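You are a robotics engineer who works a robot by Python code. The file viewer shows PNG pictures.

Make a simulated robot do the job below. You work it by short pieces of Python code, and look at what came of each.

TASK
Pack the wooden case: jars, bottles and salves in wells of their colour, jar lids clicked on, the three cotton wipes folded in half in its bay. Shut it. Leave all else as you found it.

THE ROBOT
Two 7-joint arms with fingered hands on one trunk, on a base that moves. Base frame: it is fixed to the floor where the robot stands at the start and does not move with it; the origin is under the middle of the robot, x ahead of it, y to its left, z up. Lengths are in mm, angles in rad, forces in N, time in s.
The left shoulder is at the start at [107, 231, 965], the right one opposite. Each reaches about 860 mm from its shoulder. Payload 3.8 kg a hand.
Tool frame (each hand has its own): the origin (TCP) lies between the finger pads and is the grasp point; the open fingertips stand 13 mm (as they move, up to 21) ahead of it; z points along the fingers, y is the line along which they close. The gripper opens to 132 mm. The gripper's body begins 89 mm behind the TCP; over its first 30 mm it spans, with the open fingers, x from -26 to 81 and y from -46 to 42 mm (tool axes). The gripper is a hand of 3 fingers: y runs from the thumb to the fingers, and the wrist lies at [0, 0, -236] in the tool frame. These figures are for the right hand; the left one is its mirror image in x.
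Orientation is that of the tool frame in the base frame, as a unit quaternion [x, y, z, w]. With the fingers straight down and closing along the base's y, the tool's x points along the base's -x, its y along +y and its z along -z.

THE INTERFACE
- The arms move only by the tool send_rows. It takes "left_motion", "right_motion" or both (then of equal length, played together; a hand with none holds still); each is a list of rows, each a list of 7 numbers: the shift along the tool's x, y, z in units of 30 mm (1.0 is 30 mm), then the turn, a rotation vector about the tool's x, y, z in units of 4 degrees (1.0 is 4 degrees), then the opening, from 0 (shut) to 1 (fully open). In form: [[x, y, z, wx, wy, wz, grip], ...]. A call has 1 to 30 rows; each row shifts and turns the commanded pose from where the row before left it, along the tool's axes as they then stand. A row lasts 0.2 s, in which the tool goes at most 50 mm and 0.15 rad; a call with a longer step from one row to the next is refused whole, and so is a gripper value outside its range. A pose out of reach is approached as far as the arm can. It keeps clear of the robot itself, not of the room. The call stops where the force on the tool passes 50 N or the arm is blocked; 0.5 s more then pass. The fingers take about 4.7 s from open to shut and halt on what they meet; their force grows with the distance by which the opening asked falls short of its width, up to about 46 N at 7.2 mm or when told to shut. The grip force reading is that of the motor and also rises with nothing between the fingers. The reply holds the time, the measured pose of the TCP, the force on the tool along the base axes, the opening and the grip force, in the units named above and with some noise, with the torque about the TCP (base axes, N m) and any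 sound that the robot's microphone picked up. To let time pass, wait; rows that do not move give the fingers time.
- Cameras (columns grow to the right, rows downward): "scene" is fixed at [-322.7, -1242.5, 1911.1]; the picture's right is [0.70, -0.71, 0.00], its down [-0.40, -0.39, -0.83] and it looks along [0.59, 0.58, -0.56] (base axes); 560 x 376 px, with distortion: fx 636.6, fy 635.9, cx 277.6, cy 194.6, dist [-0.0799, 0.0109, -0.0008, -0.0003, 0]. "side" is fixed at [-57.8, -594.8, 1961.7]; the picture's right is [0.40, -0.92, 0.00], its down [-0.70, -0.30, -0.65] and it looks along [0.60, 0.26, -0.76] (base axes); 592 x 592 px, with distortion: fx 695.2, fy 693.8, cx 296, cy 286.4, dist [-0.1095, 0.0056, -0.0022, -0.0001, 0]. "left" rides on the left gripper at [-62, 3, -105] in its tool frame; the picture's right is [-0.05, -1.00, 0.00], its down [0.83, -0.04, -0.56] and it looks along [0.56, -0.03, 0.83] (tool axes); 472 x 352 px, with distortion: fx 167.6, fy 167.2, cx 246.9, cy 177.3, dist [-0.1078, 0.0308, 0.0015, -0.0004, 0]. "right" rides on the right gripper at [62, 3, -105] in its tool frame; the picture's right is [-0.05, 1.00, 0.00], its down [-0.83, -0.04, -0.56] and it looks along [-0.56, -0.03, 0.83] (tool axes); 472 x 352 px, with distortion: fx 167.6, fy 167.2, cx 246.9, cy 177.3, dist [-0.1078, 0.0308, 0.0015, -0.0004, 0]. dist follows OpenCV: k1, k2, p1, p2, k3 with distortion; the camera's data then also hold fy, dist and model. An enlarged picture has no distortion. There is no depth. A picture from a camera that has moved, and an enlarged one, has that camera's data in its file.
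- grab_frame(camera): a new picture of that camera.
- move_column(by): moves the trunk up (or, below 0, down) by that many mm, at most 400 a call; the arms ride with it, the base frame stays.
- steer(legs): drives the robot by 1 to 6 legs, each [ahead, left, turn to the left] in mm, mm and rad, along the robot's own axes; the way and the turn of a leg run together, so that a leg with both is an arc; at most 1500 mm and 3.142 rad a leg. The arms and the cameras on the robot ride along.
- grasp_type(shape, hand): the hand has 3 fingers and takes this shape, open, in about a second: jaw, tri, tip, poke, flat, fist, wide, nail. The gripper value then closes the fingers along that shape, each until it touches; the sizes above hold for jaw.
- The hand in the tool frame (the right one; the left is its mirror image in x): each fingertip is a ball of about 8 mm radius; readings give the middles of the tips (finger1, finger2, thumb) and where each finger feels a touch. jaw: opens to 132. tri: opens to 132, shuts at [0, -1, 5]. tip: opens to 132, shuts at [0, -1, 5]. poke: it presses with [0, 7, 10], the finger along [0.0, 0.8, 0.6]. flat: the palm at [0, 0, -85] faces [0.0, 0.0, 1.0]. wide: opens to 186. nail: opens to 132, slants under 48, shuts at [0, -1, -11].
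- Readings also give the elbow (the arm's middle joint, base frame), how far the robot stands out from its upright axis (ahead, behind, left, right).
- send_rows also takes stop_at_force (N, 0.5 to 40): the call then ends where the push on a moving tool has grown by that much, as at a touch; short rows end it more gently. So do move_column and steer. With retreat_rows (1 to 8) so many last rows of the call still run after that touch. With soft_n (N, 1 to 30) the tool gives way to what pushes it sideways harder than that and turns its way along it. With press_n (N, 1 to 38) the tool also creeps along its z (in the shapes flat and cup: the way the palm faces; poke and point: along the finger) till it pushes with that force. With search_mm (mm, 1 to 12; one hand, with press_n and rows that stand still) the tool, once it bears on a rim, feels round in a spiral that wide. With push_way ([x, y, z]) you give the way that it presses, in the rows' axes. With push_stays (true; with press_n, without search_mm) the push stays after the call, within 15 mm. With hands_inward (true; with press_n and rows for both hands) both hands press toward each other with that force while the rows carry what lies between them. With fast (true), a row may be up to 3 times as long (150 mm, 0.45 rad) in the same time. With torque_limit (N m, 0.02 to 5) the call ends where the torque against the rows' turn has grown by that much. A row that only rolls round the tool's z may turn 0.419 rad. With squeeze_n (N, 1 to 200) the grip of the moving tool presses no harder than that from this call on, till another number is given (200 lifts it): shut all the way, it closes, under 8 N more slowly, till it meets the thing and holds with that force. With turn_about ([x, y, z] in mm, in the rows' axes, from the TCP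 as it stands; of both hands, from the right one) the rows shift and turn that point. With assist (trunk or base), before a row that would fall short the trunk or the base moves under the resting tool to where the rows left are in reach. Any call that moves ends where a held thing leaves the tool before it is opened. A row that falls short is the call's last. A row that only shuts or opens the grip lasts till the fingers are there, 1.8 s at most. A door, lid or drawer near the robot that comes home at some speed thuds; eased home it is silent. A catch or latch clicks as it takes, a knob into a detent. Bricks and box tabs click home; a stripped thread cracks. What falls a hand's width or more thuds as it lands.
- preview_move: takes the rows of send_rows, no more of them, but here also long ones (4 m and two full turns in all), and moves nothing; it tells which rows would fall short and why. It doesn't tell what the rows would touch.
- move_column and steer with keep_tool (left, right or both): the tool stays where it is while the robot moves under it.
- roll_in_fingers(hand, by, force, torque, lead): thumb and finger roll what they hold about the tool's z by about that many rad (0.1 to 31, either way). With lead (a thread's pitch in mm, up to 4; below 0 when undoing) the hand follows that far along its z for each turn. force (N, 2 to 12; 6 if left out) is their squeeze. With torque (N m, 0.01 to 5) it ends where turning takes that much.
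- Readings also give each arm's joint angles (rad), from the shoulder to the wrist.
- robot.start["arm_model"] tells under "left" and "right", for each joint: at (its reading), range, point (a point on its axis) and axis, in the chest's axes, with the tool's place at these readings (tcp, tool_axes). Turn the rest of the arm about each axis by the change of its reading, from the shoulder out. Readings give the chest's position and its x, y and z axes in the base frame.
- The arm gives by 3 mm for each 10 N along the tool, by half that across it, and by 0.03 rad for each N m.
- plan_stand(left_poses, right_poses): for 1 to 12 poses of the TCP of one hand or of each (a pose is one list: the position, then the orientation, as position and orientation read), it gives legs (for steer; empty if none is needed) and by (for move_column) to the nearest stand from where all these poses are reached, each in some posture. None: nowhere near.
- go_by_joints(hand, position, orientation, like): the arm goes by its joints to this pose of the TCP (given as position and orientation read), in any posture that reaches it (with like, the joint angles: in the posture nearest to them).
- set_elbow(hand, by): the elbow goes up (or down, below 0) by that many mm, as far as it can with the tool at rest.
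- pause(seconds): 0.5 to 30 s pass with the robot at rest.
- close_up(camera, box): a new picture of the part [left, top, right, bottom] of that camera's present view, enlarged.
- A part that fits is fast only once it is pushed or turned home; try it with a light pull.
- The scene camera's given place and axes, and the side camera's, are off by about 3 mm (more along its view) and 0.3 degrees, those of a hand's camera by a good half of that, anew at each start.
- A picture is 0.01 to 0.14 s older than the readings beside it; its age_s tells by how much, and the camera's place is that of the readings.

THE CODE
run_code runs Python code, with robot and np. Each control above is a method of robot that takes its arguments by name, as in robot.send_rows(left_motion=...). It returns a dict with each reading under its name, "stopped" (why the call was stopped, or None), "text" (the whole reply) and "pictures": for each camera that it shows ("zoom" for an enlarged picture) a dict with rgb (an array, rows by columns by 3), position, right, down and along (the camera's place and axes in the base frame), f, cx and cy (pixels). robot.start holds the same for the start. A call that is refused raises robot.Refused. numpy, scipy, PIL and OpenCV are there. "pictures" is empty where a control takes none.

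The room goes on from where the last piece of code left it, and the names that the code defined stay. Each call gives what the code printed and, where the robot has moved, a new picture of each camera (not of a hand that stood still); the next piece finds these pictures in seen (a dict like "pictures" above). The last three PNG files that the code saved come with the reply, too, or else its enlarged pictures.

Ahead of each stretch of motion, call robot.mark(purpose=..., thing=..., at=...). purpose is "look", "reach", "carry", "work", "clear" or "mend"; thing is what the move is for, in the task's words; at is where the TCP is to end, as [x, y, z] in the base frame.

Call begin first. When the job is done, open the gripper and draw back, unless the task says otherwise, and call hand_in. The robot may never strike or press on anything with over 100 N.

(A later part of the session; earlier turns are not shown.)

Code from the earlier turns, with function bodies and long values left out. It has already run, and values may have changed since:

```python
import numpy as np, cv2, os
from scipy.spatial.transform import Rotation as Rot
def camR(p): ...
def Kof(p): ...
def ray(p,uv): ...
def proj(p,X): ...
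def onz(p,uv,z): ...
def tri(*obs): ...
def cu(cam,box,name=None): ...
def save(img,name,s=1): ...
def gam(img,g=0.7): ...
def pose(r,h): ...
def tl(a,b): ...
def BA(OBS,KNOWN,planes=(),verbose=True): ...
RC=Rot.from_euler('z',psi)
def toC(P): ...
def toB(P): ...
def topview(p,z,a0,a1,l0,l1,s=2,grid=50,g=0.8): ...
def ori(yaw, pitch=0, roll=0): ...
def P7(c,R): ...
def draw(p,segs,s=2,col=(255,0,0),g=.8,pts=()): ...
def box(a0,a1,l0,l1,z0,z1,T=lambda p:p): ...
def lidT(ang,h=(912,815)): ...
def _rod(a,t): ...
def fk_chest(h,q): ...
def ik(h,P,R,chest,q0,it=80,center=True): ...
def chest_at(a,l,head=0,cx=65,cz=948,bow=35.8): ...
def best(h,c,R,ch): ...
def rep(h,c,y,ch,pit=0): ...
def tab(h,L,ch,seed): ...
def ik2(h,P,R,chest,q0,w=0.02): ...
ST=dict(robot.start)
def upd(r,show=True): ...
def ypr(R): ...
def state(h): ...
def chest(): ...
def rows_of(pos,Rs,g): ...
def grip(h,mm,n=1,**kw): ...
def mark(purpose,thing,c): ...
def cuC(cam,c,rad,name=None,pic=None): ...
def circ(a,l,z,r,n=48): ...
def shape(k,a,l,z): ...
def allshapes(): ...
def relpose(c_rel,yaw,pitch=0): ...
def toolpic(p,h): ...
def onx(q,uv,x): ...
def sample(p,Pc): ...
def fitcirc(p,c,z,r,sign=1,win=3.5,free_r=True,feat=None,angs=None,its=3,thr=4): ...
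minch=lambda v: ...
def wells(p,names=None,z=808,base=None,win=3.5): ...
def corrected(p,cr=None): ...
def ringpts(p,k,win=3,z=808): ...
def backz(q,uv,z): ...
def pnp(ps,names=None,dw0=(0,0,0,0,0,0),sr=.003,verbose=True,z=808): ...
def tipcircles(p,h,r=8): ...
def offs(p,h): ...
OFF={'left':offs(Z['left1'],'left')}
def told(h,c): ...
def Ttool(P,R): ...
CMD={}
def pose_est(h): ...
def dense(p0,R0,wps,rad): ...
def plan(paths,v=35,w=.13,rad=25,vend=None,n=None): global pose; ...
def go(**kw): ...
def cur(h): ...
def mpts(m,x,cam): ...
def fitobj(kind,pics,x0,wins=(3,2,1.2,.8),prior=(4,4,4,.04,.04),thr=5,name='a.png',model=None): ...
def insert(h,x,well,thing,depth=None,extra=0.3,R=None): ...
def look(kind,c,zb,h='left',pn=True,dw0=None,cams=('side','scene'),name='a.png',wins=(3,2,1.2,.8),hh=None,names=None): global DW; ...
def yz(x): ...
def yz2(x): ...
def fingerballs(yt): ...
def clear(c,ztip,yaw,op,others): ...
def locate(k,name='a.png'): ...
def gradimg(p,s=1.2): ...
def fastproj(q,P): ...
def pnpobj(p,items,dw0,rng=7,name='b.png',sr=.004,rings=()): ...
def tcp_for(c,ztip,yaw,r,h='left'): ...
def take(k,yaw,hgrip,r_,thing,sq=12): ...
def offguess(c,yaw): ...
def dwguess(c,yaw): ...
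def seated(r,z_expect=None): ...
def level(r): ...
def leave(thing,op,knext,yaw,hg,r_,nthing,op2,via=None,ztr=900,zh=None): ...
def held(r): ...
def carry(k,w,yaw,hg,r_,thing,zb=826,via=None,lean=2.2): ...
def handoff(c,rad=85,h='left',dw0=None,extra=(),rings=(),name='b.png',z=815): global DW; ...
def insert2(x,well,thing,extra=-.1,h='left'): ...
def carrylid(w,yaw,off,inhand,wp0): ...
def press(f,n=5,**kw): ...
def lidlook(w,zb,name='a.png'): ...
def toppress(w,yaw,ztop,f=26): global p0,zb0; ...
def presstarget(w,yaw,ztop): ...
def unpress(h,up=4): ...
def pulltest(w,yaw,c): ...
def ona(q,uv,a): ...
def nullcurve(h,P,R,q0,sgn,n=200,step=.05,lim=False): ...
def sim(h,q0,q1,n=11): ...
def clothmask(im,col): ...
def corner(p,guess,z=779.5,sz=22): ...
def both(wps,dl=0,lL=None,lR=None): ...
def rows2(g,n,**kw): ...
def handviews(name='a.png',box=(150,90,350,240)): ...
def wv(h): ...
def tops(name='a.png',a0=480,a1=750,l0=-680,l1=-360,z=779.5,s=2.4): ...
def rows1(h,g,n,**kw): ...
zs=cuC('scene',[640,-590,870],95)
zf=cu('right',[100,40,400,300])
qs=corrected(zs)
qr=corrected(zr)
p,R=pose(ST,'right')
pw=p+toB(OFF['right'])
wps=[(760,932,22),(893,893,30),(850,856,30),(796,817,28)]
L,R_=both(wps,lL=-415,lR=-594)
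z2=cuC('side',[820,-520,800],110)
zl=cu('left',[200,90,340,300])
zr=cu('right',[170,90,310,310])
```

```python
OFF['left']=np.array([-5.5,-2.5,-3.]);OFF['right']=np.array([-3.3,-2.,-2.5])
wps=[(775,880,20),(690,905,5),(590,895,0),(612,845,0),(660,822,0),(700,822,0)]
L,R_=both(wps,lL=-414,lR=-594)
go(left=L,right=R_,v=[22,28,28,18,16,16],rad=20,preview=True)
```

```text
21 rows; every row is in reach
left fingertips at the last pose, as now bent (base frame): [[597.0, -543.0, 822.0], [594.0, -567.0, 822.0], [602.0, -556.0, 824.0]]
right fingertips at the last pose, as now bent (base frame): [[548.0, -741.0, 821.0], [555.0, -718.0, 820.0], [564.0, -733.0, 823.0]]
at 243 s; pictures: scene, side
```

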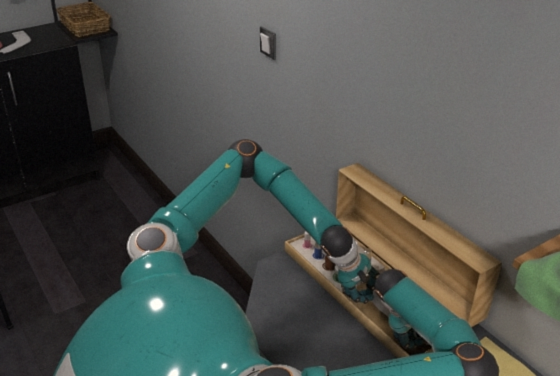

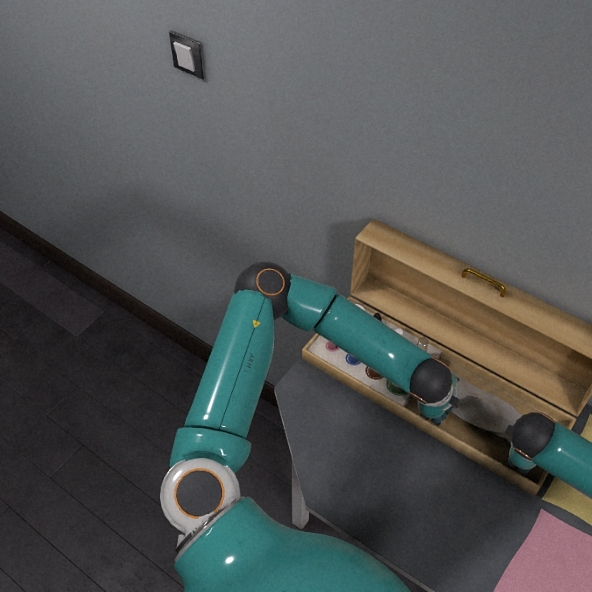

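```python
wps=[(775,880,20),(690,905,5),(580,893,0),(645,830,0),(700,822,0)]
L,R_=both(wps,lL=-414,lR=-594)
go(left=L,right=R_,v=[22,28,28,18,16],rad=20,preview=True)
mark('mend','white cotton wipe',[700,-505,822])
r=go(left=L,right=R_,v=[22,28,28,18,16],rad=20)
z2=cuC('side',[660,-510,800],160);save(gam(z2['rgb'],.7),'b.png',1.6)
tops('a.png',560,760,-660,-350,780,2.4)
handviews('c.png',(100,40,400,300))
```

```text
21 rows; every row is in reach
left fingertips at the last pose, as now bent (base frame): [[597.0, -543.0, 822.0], [593.0, -567.0, 822.0], [602.0, -556.0, 824.0]]
right fingertips at the last pose, as now bent (base frame): [[548.0, -741.0, 821.0], [555.0, -718.0, 820.0], [564.0, -733.0, 823.0]]
t 247.2 stopped: None
   | left joints allow a turn about the tool's z of: [4.363, -1.745]
   | right joints allow a turn about the tool's z of: [4.887, -1.222]
  left [ 705.4 -411.4  825. ] ypr [90.   0.2  0. ] F [-0.2 -0.3 -0.3] w 1.0 gf 13.7 marg 0.65 q [2.29, 0.95, -1.69, 1.86, -1.34, 1.28, 1.32] el [ 604.1 -140.6 1139. ]
  right [ 703.1 -592.2  823.3] ypr [90.  -0.1  0.1] F [-0.3 -0.5  0.2] w 5.6 gf 13.9 marg 0.58 q [2.1, 1.06, -1.47, 1.92, 1.7, -1.43, -1.81] el [ 606.  -872.7 1099. ]
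at 247 s; pictures: scene, right, left, side, b.png, a.png, c.png
```

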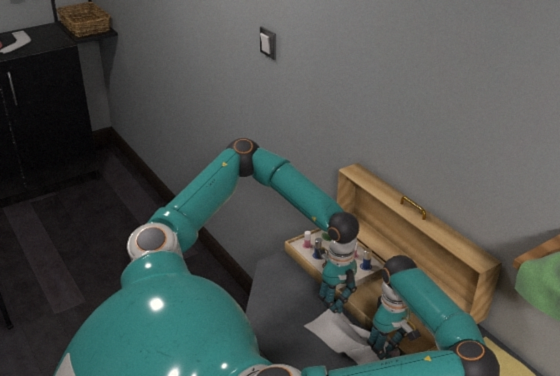

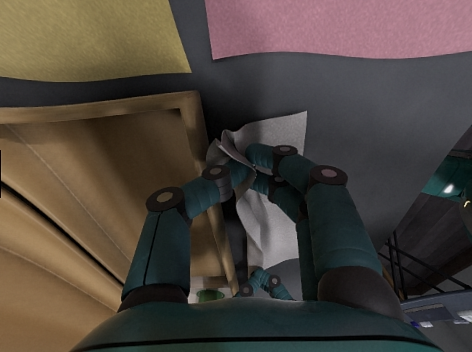

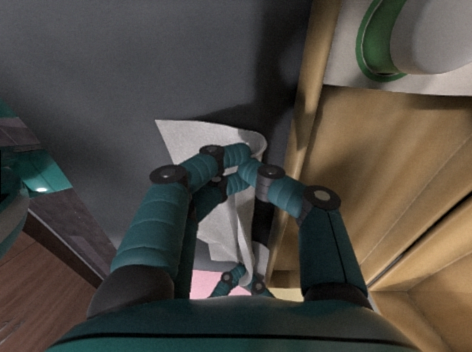

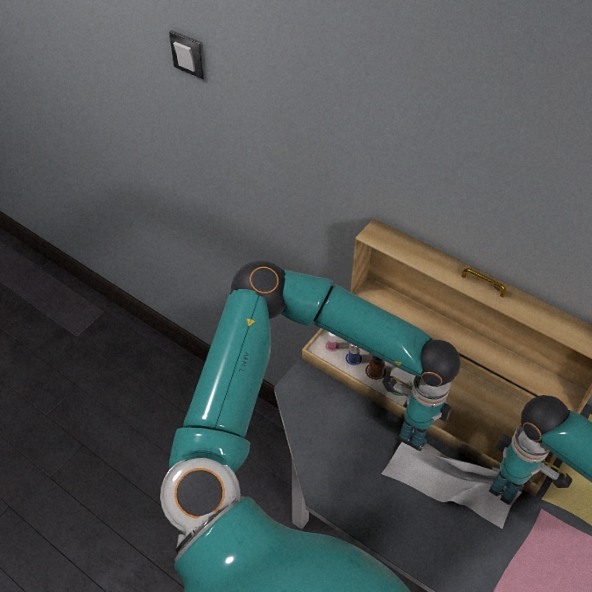

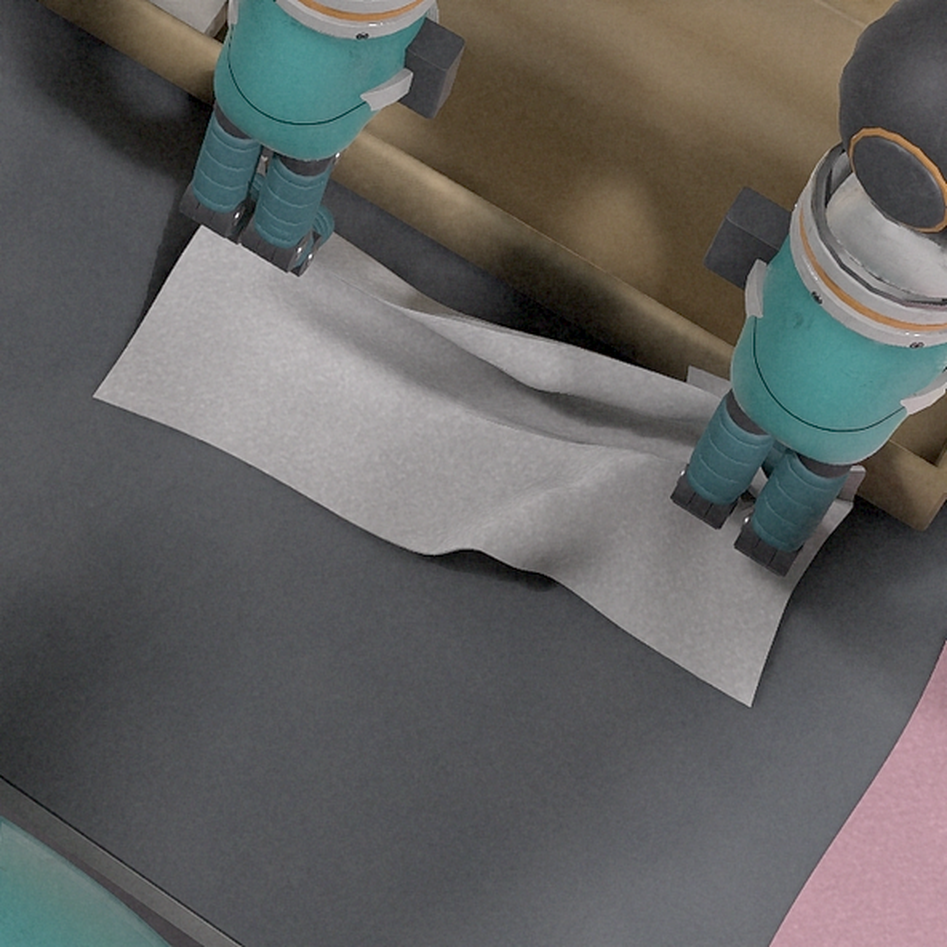

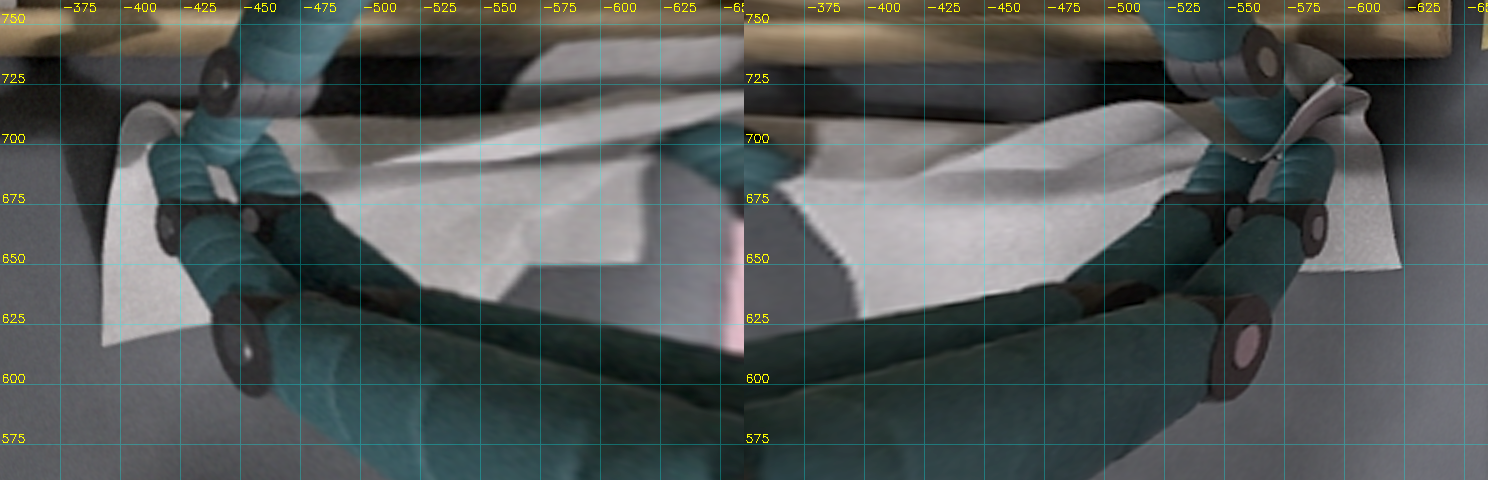

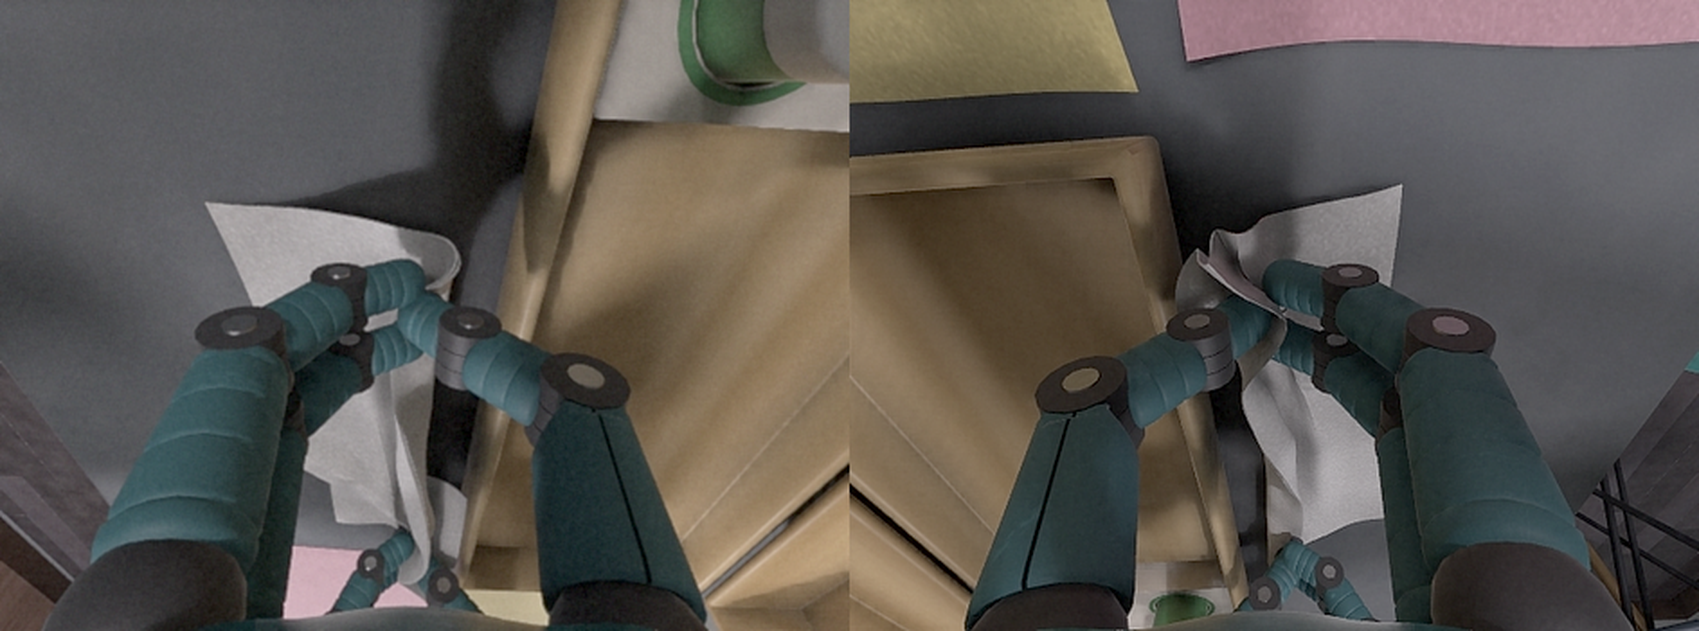

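```python
zl=cu('left',[140,105,280,209]);zr=cu('right',[190,95,320,192]);zs=cuC('scene',[670,-510,795],110)
save(gam(zl['rgb'],.6),'a.png',2.2);save(gam(zr['rgb'],.6),'b.png',2.2);save(gam(zs['rgb'],.7),'c.png',2)
```

```text
at 247 s; pictures: a.png, b.png, c.png
```

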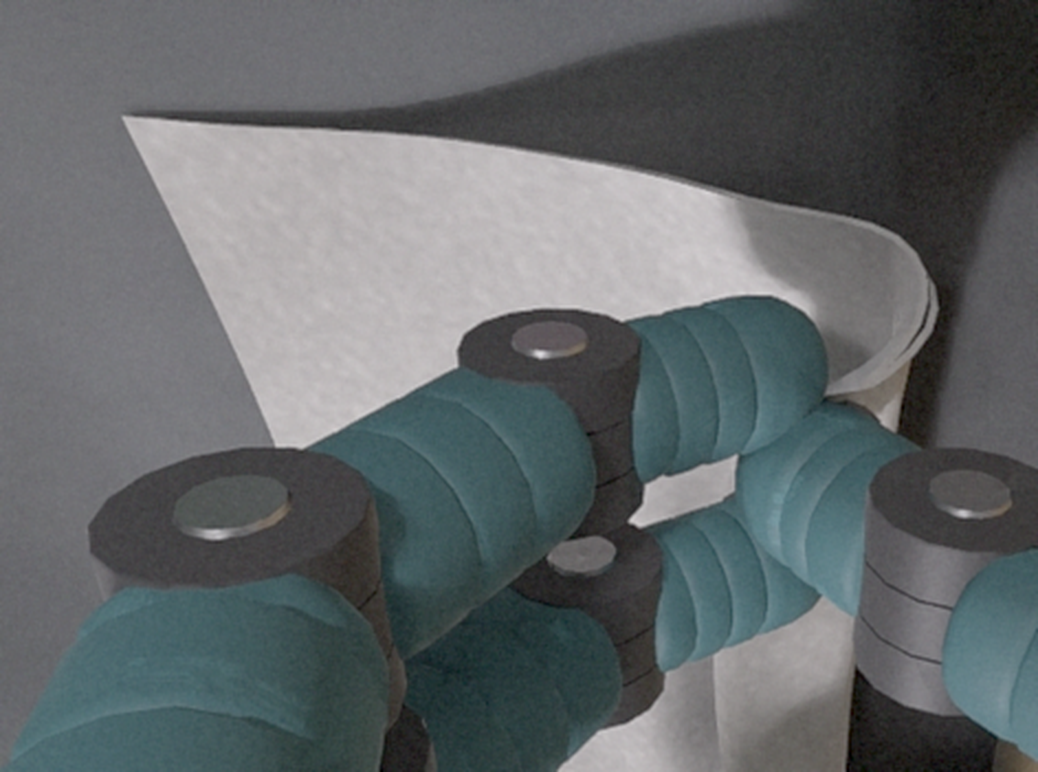

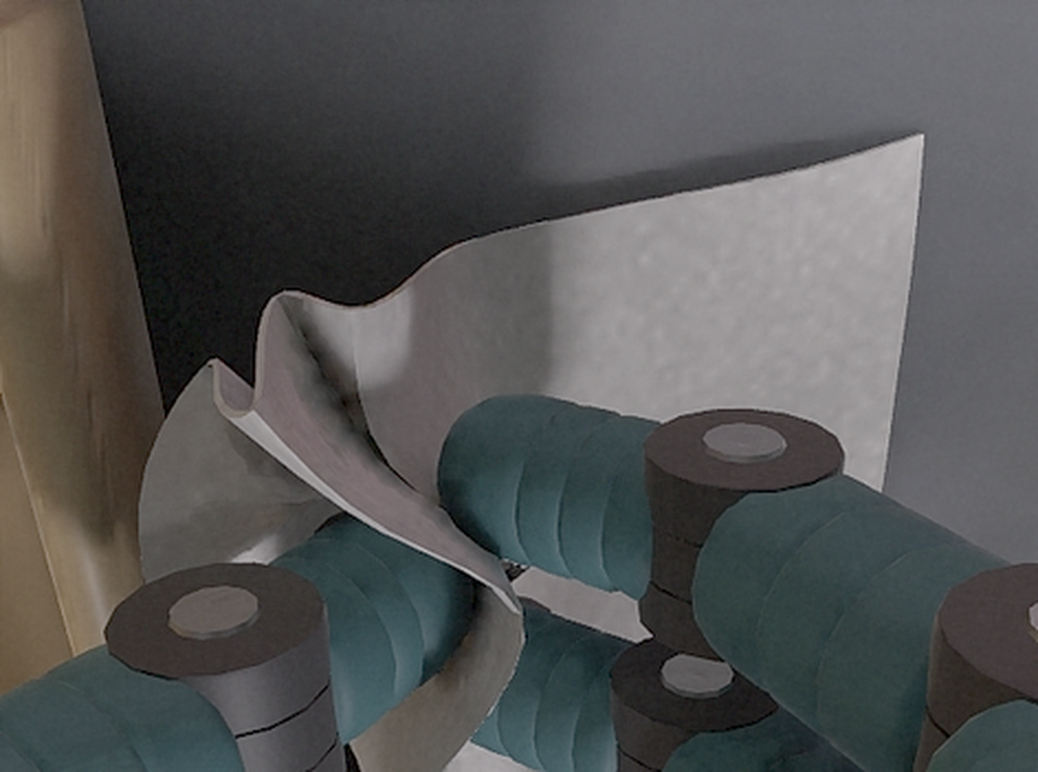

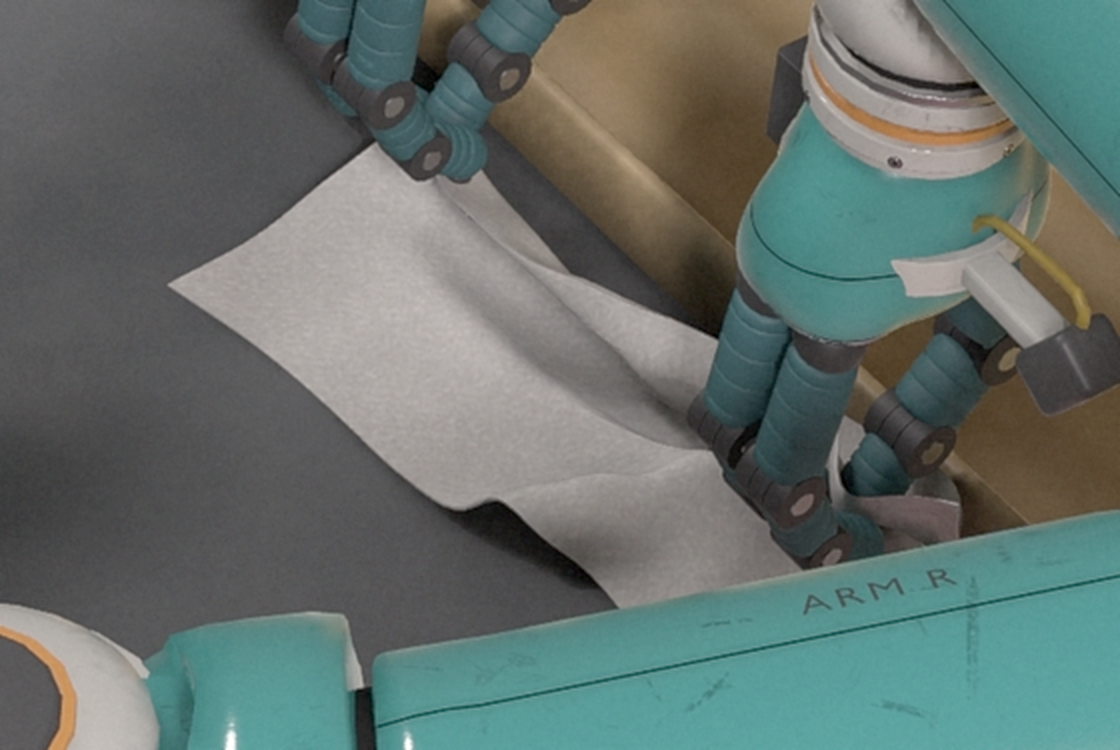

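```python
mark('mend','white cotton wipe',[610,-505,835])
r=grip(['left','right'],36,1)
L=[(told('left',[690,-414,850]),ori(90,0)),(told('left',[606,-414,838]),ori(90,-10))]
R_=[(told('right',[690,-596,850]),ori(90,0)),(told('right',[634,-600,838]),ori(90,-10))]
go(left=L,right=R_,v=25,preview=True)
r=go(left=L,right=R_,v=25)
z2=cuC('side',[660,-510,800],160);save(gam(z2['rgb'],.7),'b.png',1.6)
tops('a.png',560,760,-660,-350,780,2.4)
handviews('c.png',(100,40,400,300))
```

```text
t 248.5 stopped: None
   | left joints allow a turn about the tool's z of: [4.363, -1.745]
   | right joints allow a turn about the tool's z of: [4.887, -1.222]
  left [ 705.2 -411.4  825.2] ypr [90.1  0.2  0. ] F [-0.2 -0.3 -0.2] w 36.7 gf 0.0 marg 0.65 q [2.29, 0.95, -1.69, 1.86, -1.34, 1.28, 1.32] el [ 604.2 -140.5 1140. ]
  right [ 702.3 -592.2  823.5] ypr [90.  -0.1  0.1] F [-3.3 -0.3  0.8] w 35.4 gf 0.0 marg 0.58 q [2.1, 1.06, -1.47, 1.93, 1.7, -1.43, -1.81] el [ 606.  -872.7 1099. ]
     right_touch [None, None, [0.6, -33.8, 4.2]]
7 rows; every row is in reach
left fingertips at the last pose, as now bent (base frame): [[484.0, -517.0, 841.0], [479.0, -541.0, 841.0], [533.0, -541.0, 832.0]]
right fingertips at the last pose, as now bent (base frame): [[463.0, -729.0, 840.0], [469.0, -705.0, 840.0], [515.0, -728.0, 832.0]]
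t 250.4 stopped: None
   | left joints allow a turn about the tool's z of: [4.538, -2.094]
   | right joints allow a turn about the tool's z of: [5.236, -1.222]
  left [ 611.  -411.4  840.7] ypr [ 90.1 -10.1   0.2] F [-0.1 -0.5  0.2] w 36.9 gf 0.0 marg 0.46 q [2.31, 1.0, -1.65, 2.06, -1.17, 1.32, 1.43] el [ 595.4 -128.3 1149. ]
  right [ 637.5 -598.   840.3] ypr [ 89.9 -10.1   0.1] F [ 0.4 -0.   0.7] w 34.7 gf 0.0 marg 0.49 q [2.11, 1.1, -1.44, 2.03, 1.89, -1.48, -1.77] el [ 597.6 -884.9 1105.9]
at 250 s; pictures: scene, right, left, side, b.png, a.png, c.png
```

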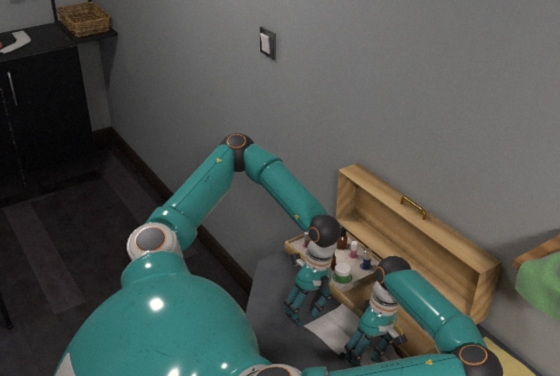

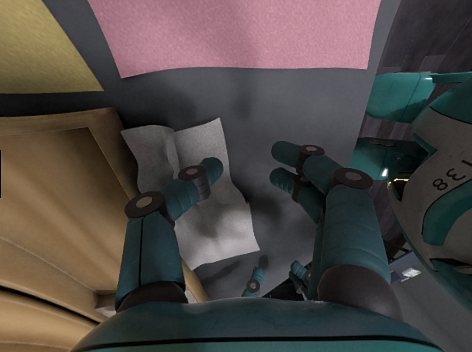

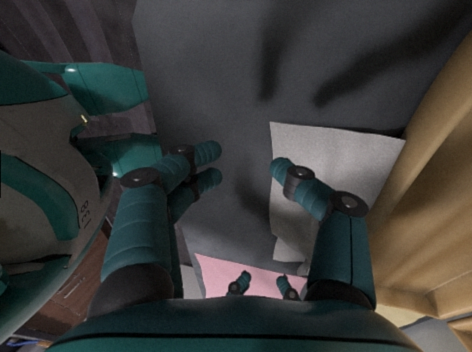

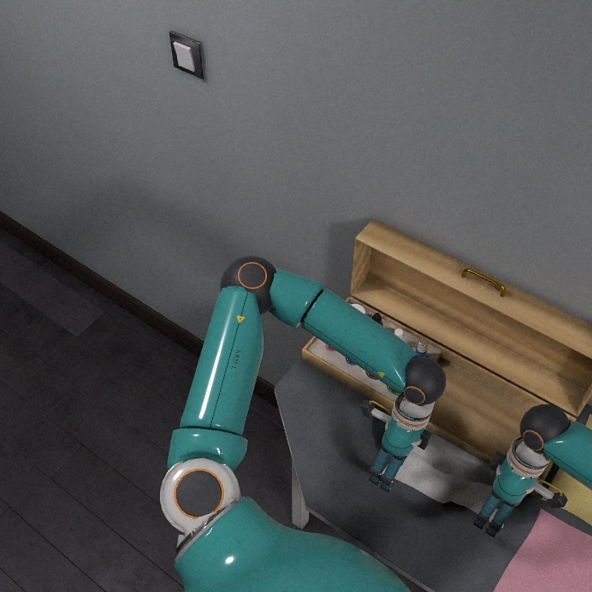

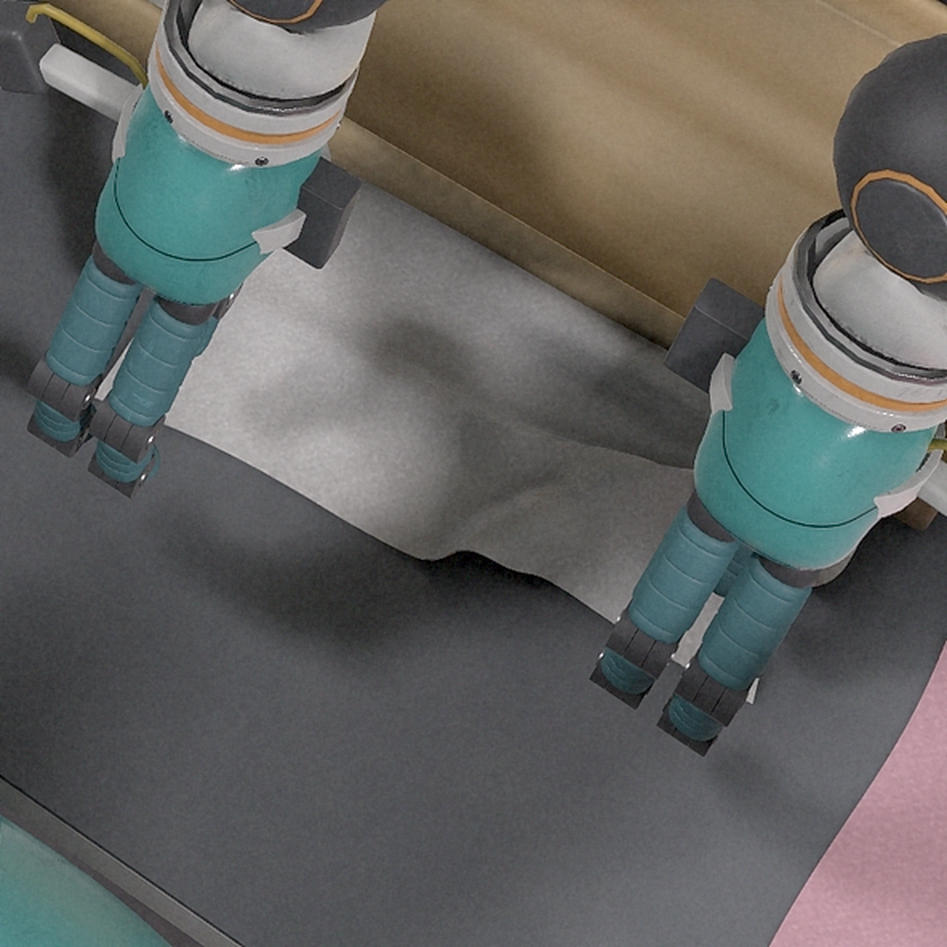

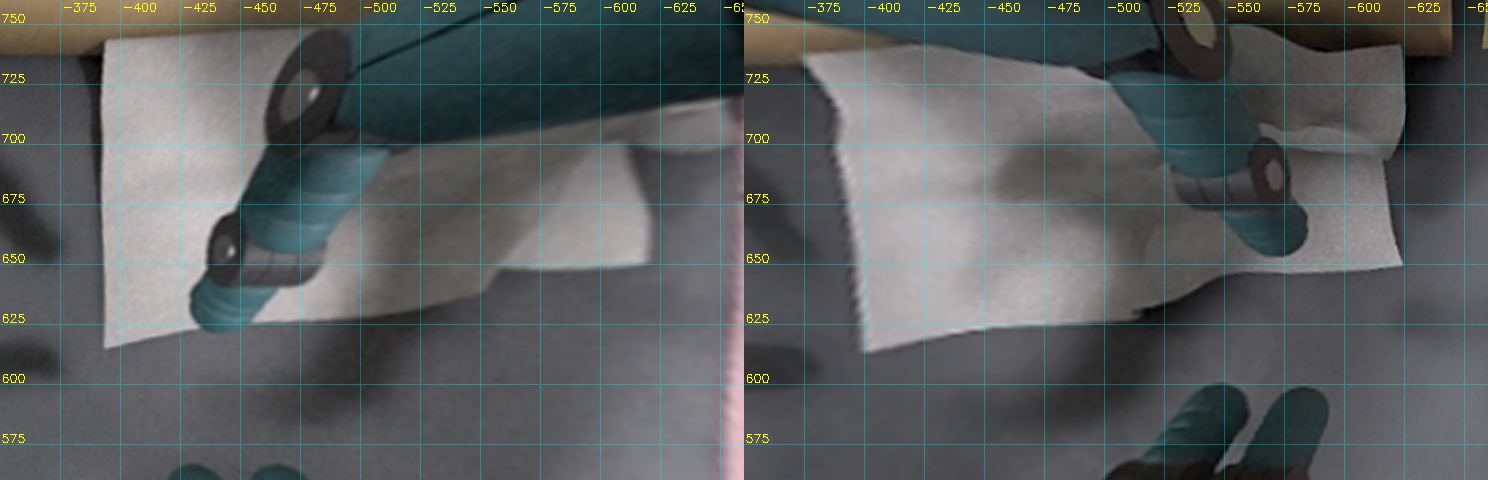

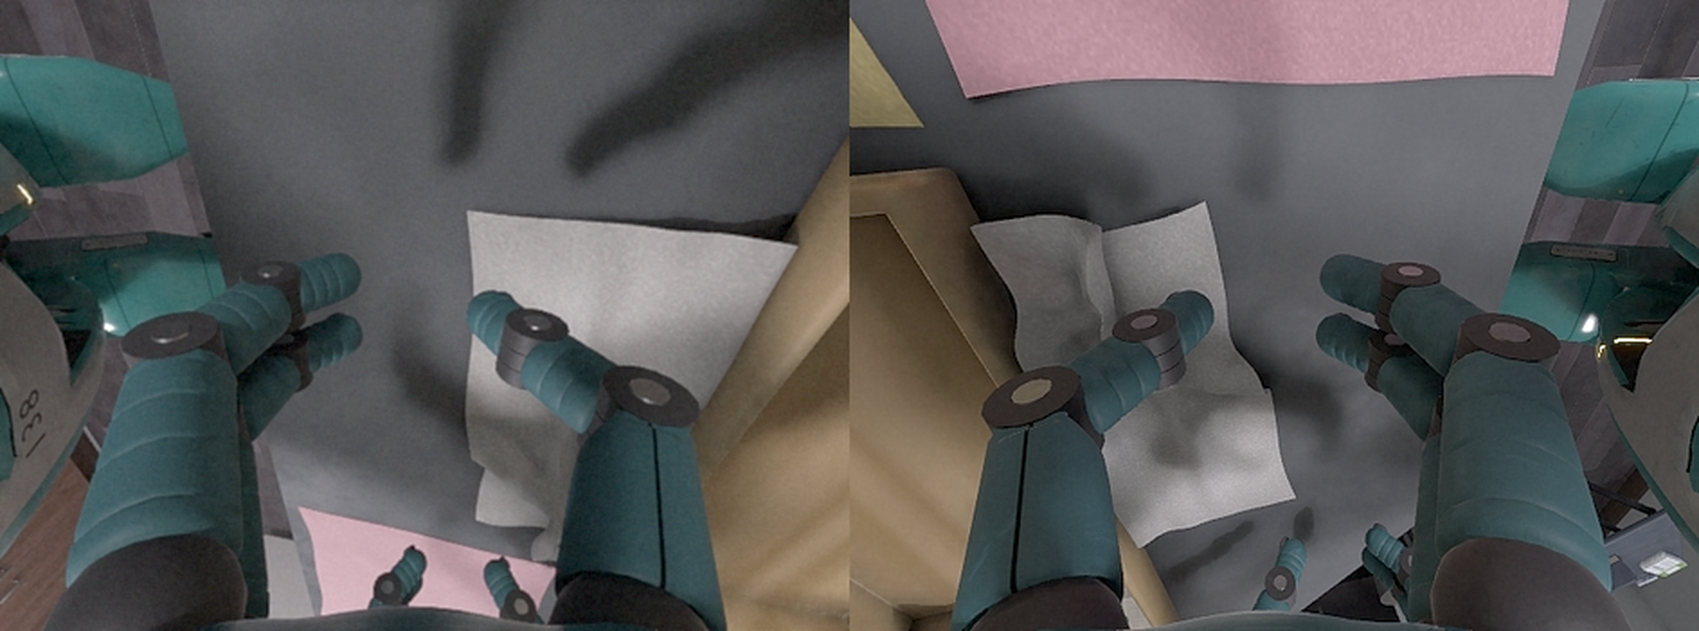

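```python
mark('mend','white cotton wipe',[570,-505,798])
r=go(left=[(told('left',[606,-414,801]),ori(90,-10))],right=[(told('right',[634,-600,801]),ori(90,-10))],v=16,show=False)
r=rows2(36,4,press_n=3)
pl,pr=cur('left'),cur('right')
r=go(left=[(pl+[-45,2,0],None)],right=[(pr+[-58,-5,0],None)],v=9,press_n=3)
tops('a.png',540,760,-660,-350,780,2.4)
handviews('c.png',(100,40,400,300))
```

```text
t 252.9 stopped: None
   | left joints allow a turn about the tool's z of: [4.538, -2.094]
   | right joints allow a turn about the tool's z of: [4.887, -1.222]
  left [ 611.5 -411.5  799.9] ypr [ 90.1 -10.   -0.4] F [ 0.1 -0.5  0.7] w 36.9 gf 0.0 marg 0.45 q [2.24, 0.98, -1.69, 2.06, -1.26, 1.25, 1.44] el [ 604.  -130.5 1127. ]
     left_touch [None, None, [-5.4, -30.2, 13.9]]
  right [ 637.2 -598.   800.8] ypr [ 89.9 -10.1   0.1] F [ 0.1 -0.5  1.7] w 37.6 gf 0.0 marg 0.48 q [2.04, 1.08, -1.47, 2.03, 1.8, -1.42, -1.76] el [ 602.1 -882.9 1085.1]
     right_touch [None, None, [4.9, -30.3, 14.1]]
[[-12.5, 25.9, 4.5], [11.4, 26.3, 5.2], [0.0, -27.0, 4.0]] [[12.4, 26.7, 5.2], [-12.2, 26.2, 5.2], [-0.1, -27.7, 2.6]]
t 254.9 stopped: None
   | left joints allow a turn about the tool's z of: [4.538, -2.094]
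   | right joints allow a turn about the tool's z of: [4.712, -1.396]
  left [ 567.3 -409.3  799.6] ypr [90.  -9.9 -0.1] F [ 1.4 -0.5  1.8] w 37.6 gf 0.1 marg 0.30 q [2.25, 0.99, -1.68, 2.22, -1.3, 1.22, 1.59] el [ 600.9 -125.9 1130. ]
     left_touch [None, None, [-4.6, -31.1, 15.1]]
  right [ 579.5 -603.6  801.4] ypr [ 89.9 -10.    0.2] F [ 0.4 -0.   0.7] w 35.0 gf 0.0 marg 0.26 q [2.02, 1.13, -1.45, 2.25, 1.78, -1.39, -1.59] el [ 593.2 -898.2 1086.1]
at 255 s; pictures: scene, right, left, side, a.png, c.png
```

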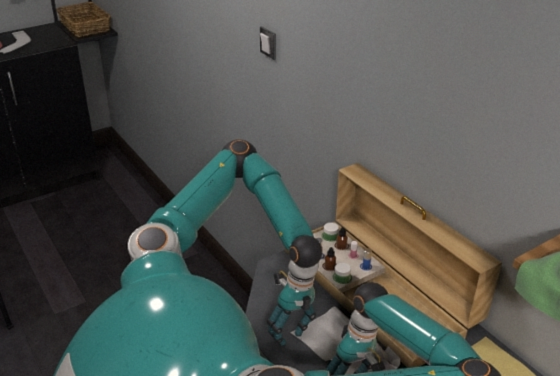

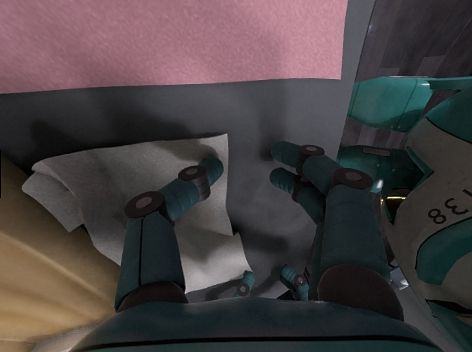

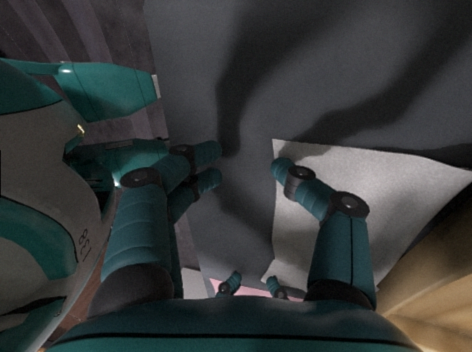

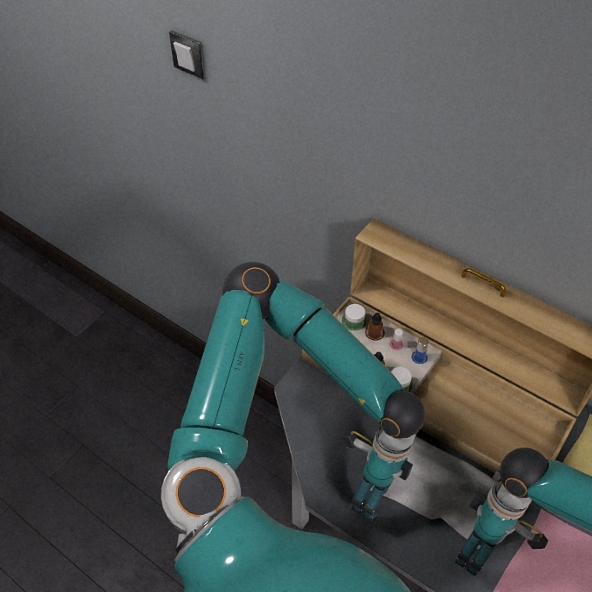

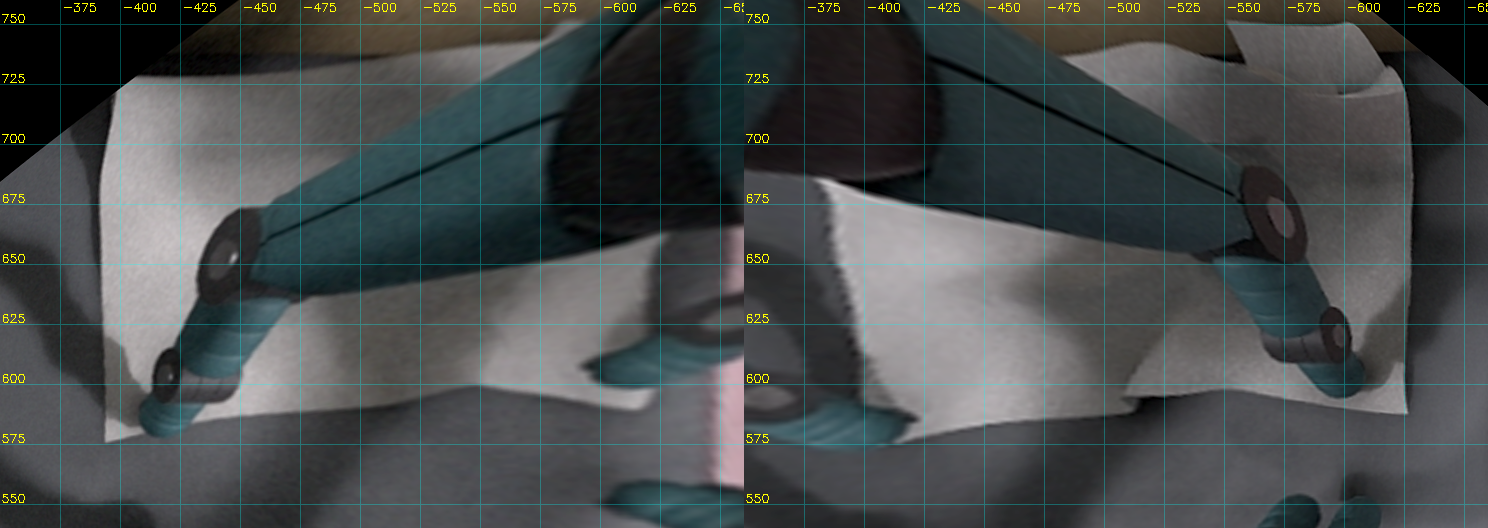

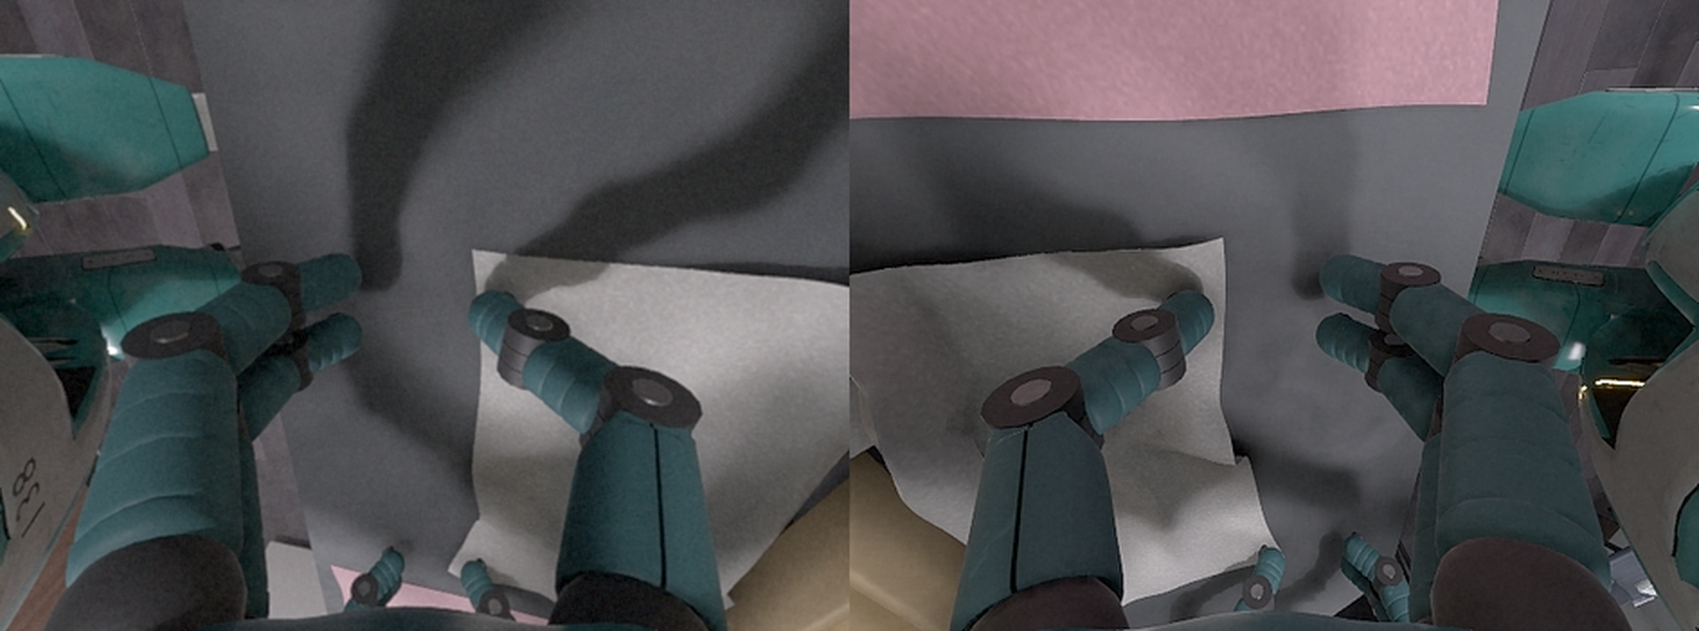

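```python
CMD.clear()
mark('reach','white cotton wipe',[615,-510,794])
pl,pr=cur('left'),cur('right')
tl=told('left',[610,-418,0]);tl[2]=797.5
tr=told('right',[620,-602,0]);tr[2]=799
r=go(left=[(pl+[4,0,16],ori(91,-8)),(tl+[-3,0,16],ori(96,0)),(tl,ori(96,0))],right=[(pr+[4,0,16],ori(89,-8)),(tr+[-3,0,16],ori(86,0)),(tr,ori(86,0))],v=[12,20,10],rad=10,show=False)
r=rows2(36,4,press_n=6)
handviews('c.png',(170,110,320,220))
```

```text
t 258.2 stopped: None
   | left joints allow a turn about the tool's z of: [4.712, -1.222]
   | right joints allow a turn about the tool's z of: [4.363, -1.396]
  left [ 614.2 -415.8  795.4] ypr [95.8  0.2  0.1] F [0.2 1.3 8.1] w 35.9 gf 0.0 marg 0.33 q [2.27, 0.96, -1.7, 2.18, -1.48, 1.21, 1.74] el [ 604.  -135.4 1133.9]
     left_touch [None, None, [-4.7, -30.0, 14.3]]
  right [ 623.2 -599.8  796.6] ypr [86.1  0.2 -0.1] F [-0.1 -1.8  7.6] w 36.6 gf 0.0 marg 0.28 q [2.03, 1.11, -1.46, 2.23, 1.6, -1.39, -1.49] el [ 597.1 -892.2 1086. ]
     right_touch [None, None, [2.3, -30.6, 14.0]]
[[-12.5, 25.9, 4.5], [11.4, 26.3, 5.2], [0.9, -26.7, 3.8]] [[12.4, 26.7, 5.2], [-12.2, 26.2, 5.2], [-0.1, -26.8, 4.3]]
at 258 s; pictures: scene, right, left, side, c.png
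```

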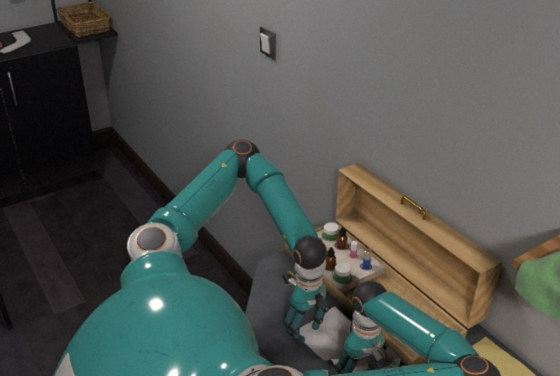

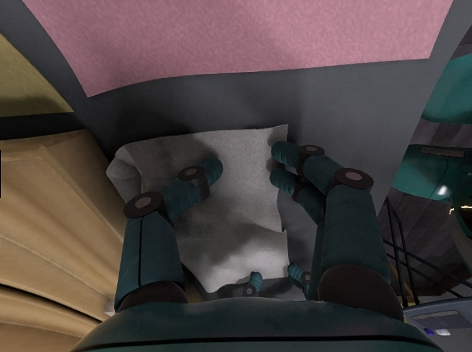

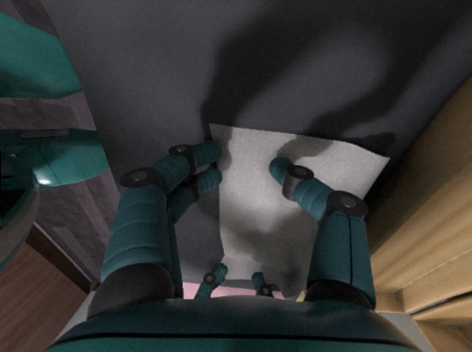

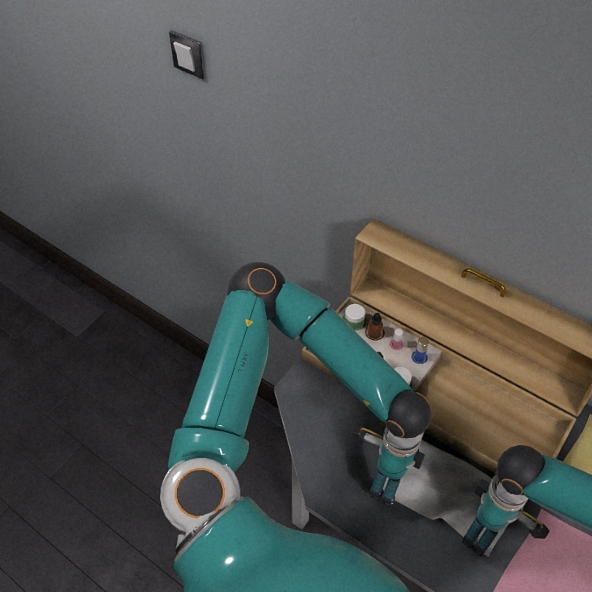

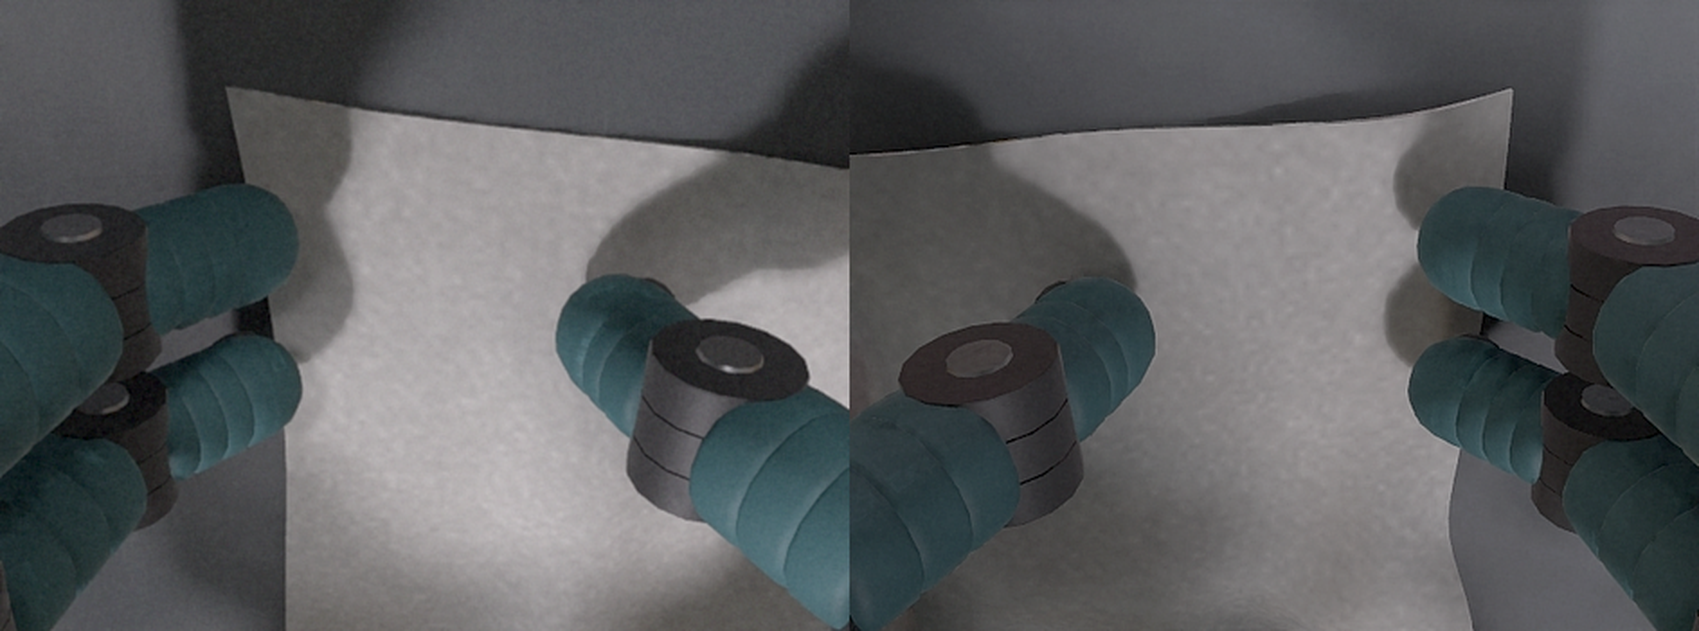

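```python
mark('work','white cotton wipe',[615,-510,794])
CMD.clear()
# lean about the thumb contact: pitch up by 1.6 deg
def lean(h,dp):
    p,R=pose(ST,h);Rn=RC*Rot.from_euler('y',-dp,degrees=True)*RC.inv()*R
    rv=(R.inv()*Rn).as_rotvec()/np.radians(4)
    return rv
rl,rr=lean('left',1.6),lean('right',1.6);print(rl,rr)
g=36/132
r=robot.send_rows(left_motion=[[0,0,0.8/30,*rl,g],[0,0,0,0,0,0,g]],right_motion=[[0,0,0.8/30,*rr,g],[0,0,0,0,0,0,g]],press_n=6);upd(r)
```

```text
[ 0.4  0.  -0. ] [ 0.4 -0.   0. ]
t 259.0 stopped: None
   | left joints allow a turn about the tool's z of: [4.712, -1.222]
   | right joints allow a turn about the tool's z of: [4.363, -1.396]
  left [ 613.3 -415.9  796.2] ypr [95.7  1.2 -0. ] F [-0.6  1.1  7.3] w 36.2 gf 0.0 marg 0.31 q [2.27, 0.96, -1.71, 2.2, -1.5, 1.21, 1.76] el [ 603.2 -135.7 1135.1]
  right [ 622.5 -599.8  797.2] ypr [86.2  1.5 -0.2] F [-1.1 -1.   7.1] w 35.9 gf 0.1 marg 0.26 q [2.04, 1.11, -1.46, 2.25, 1.57, -1.39, -1.47] el [ 597.2 -892.2 1086.9]
at 259 s; pictures: scene, side
```

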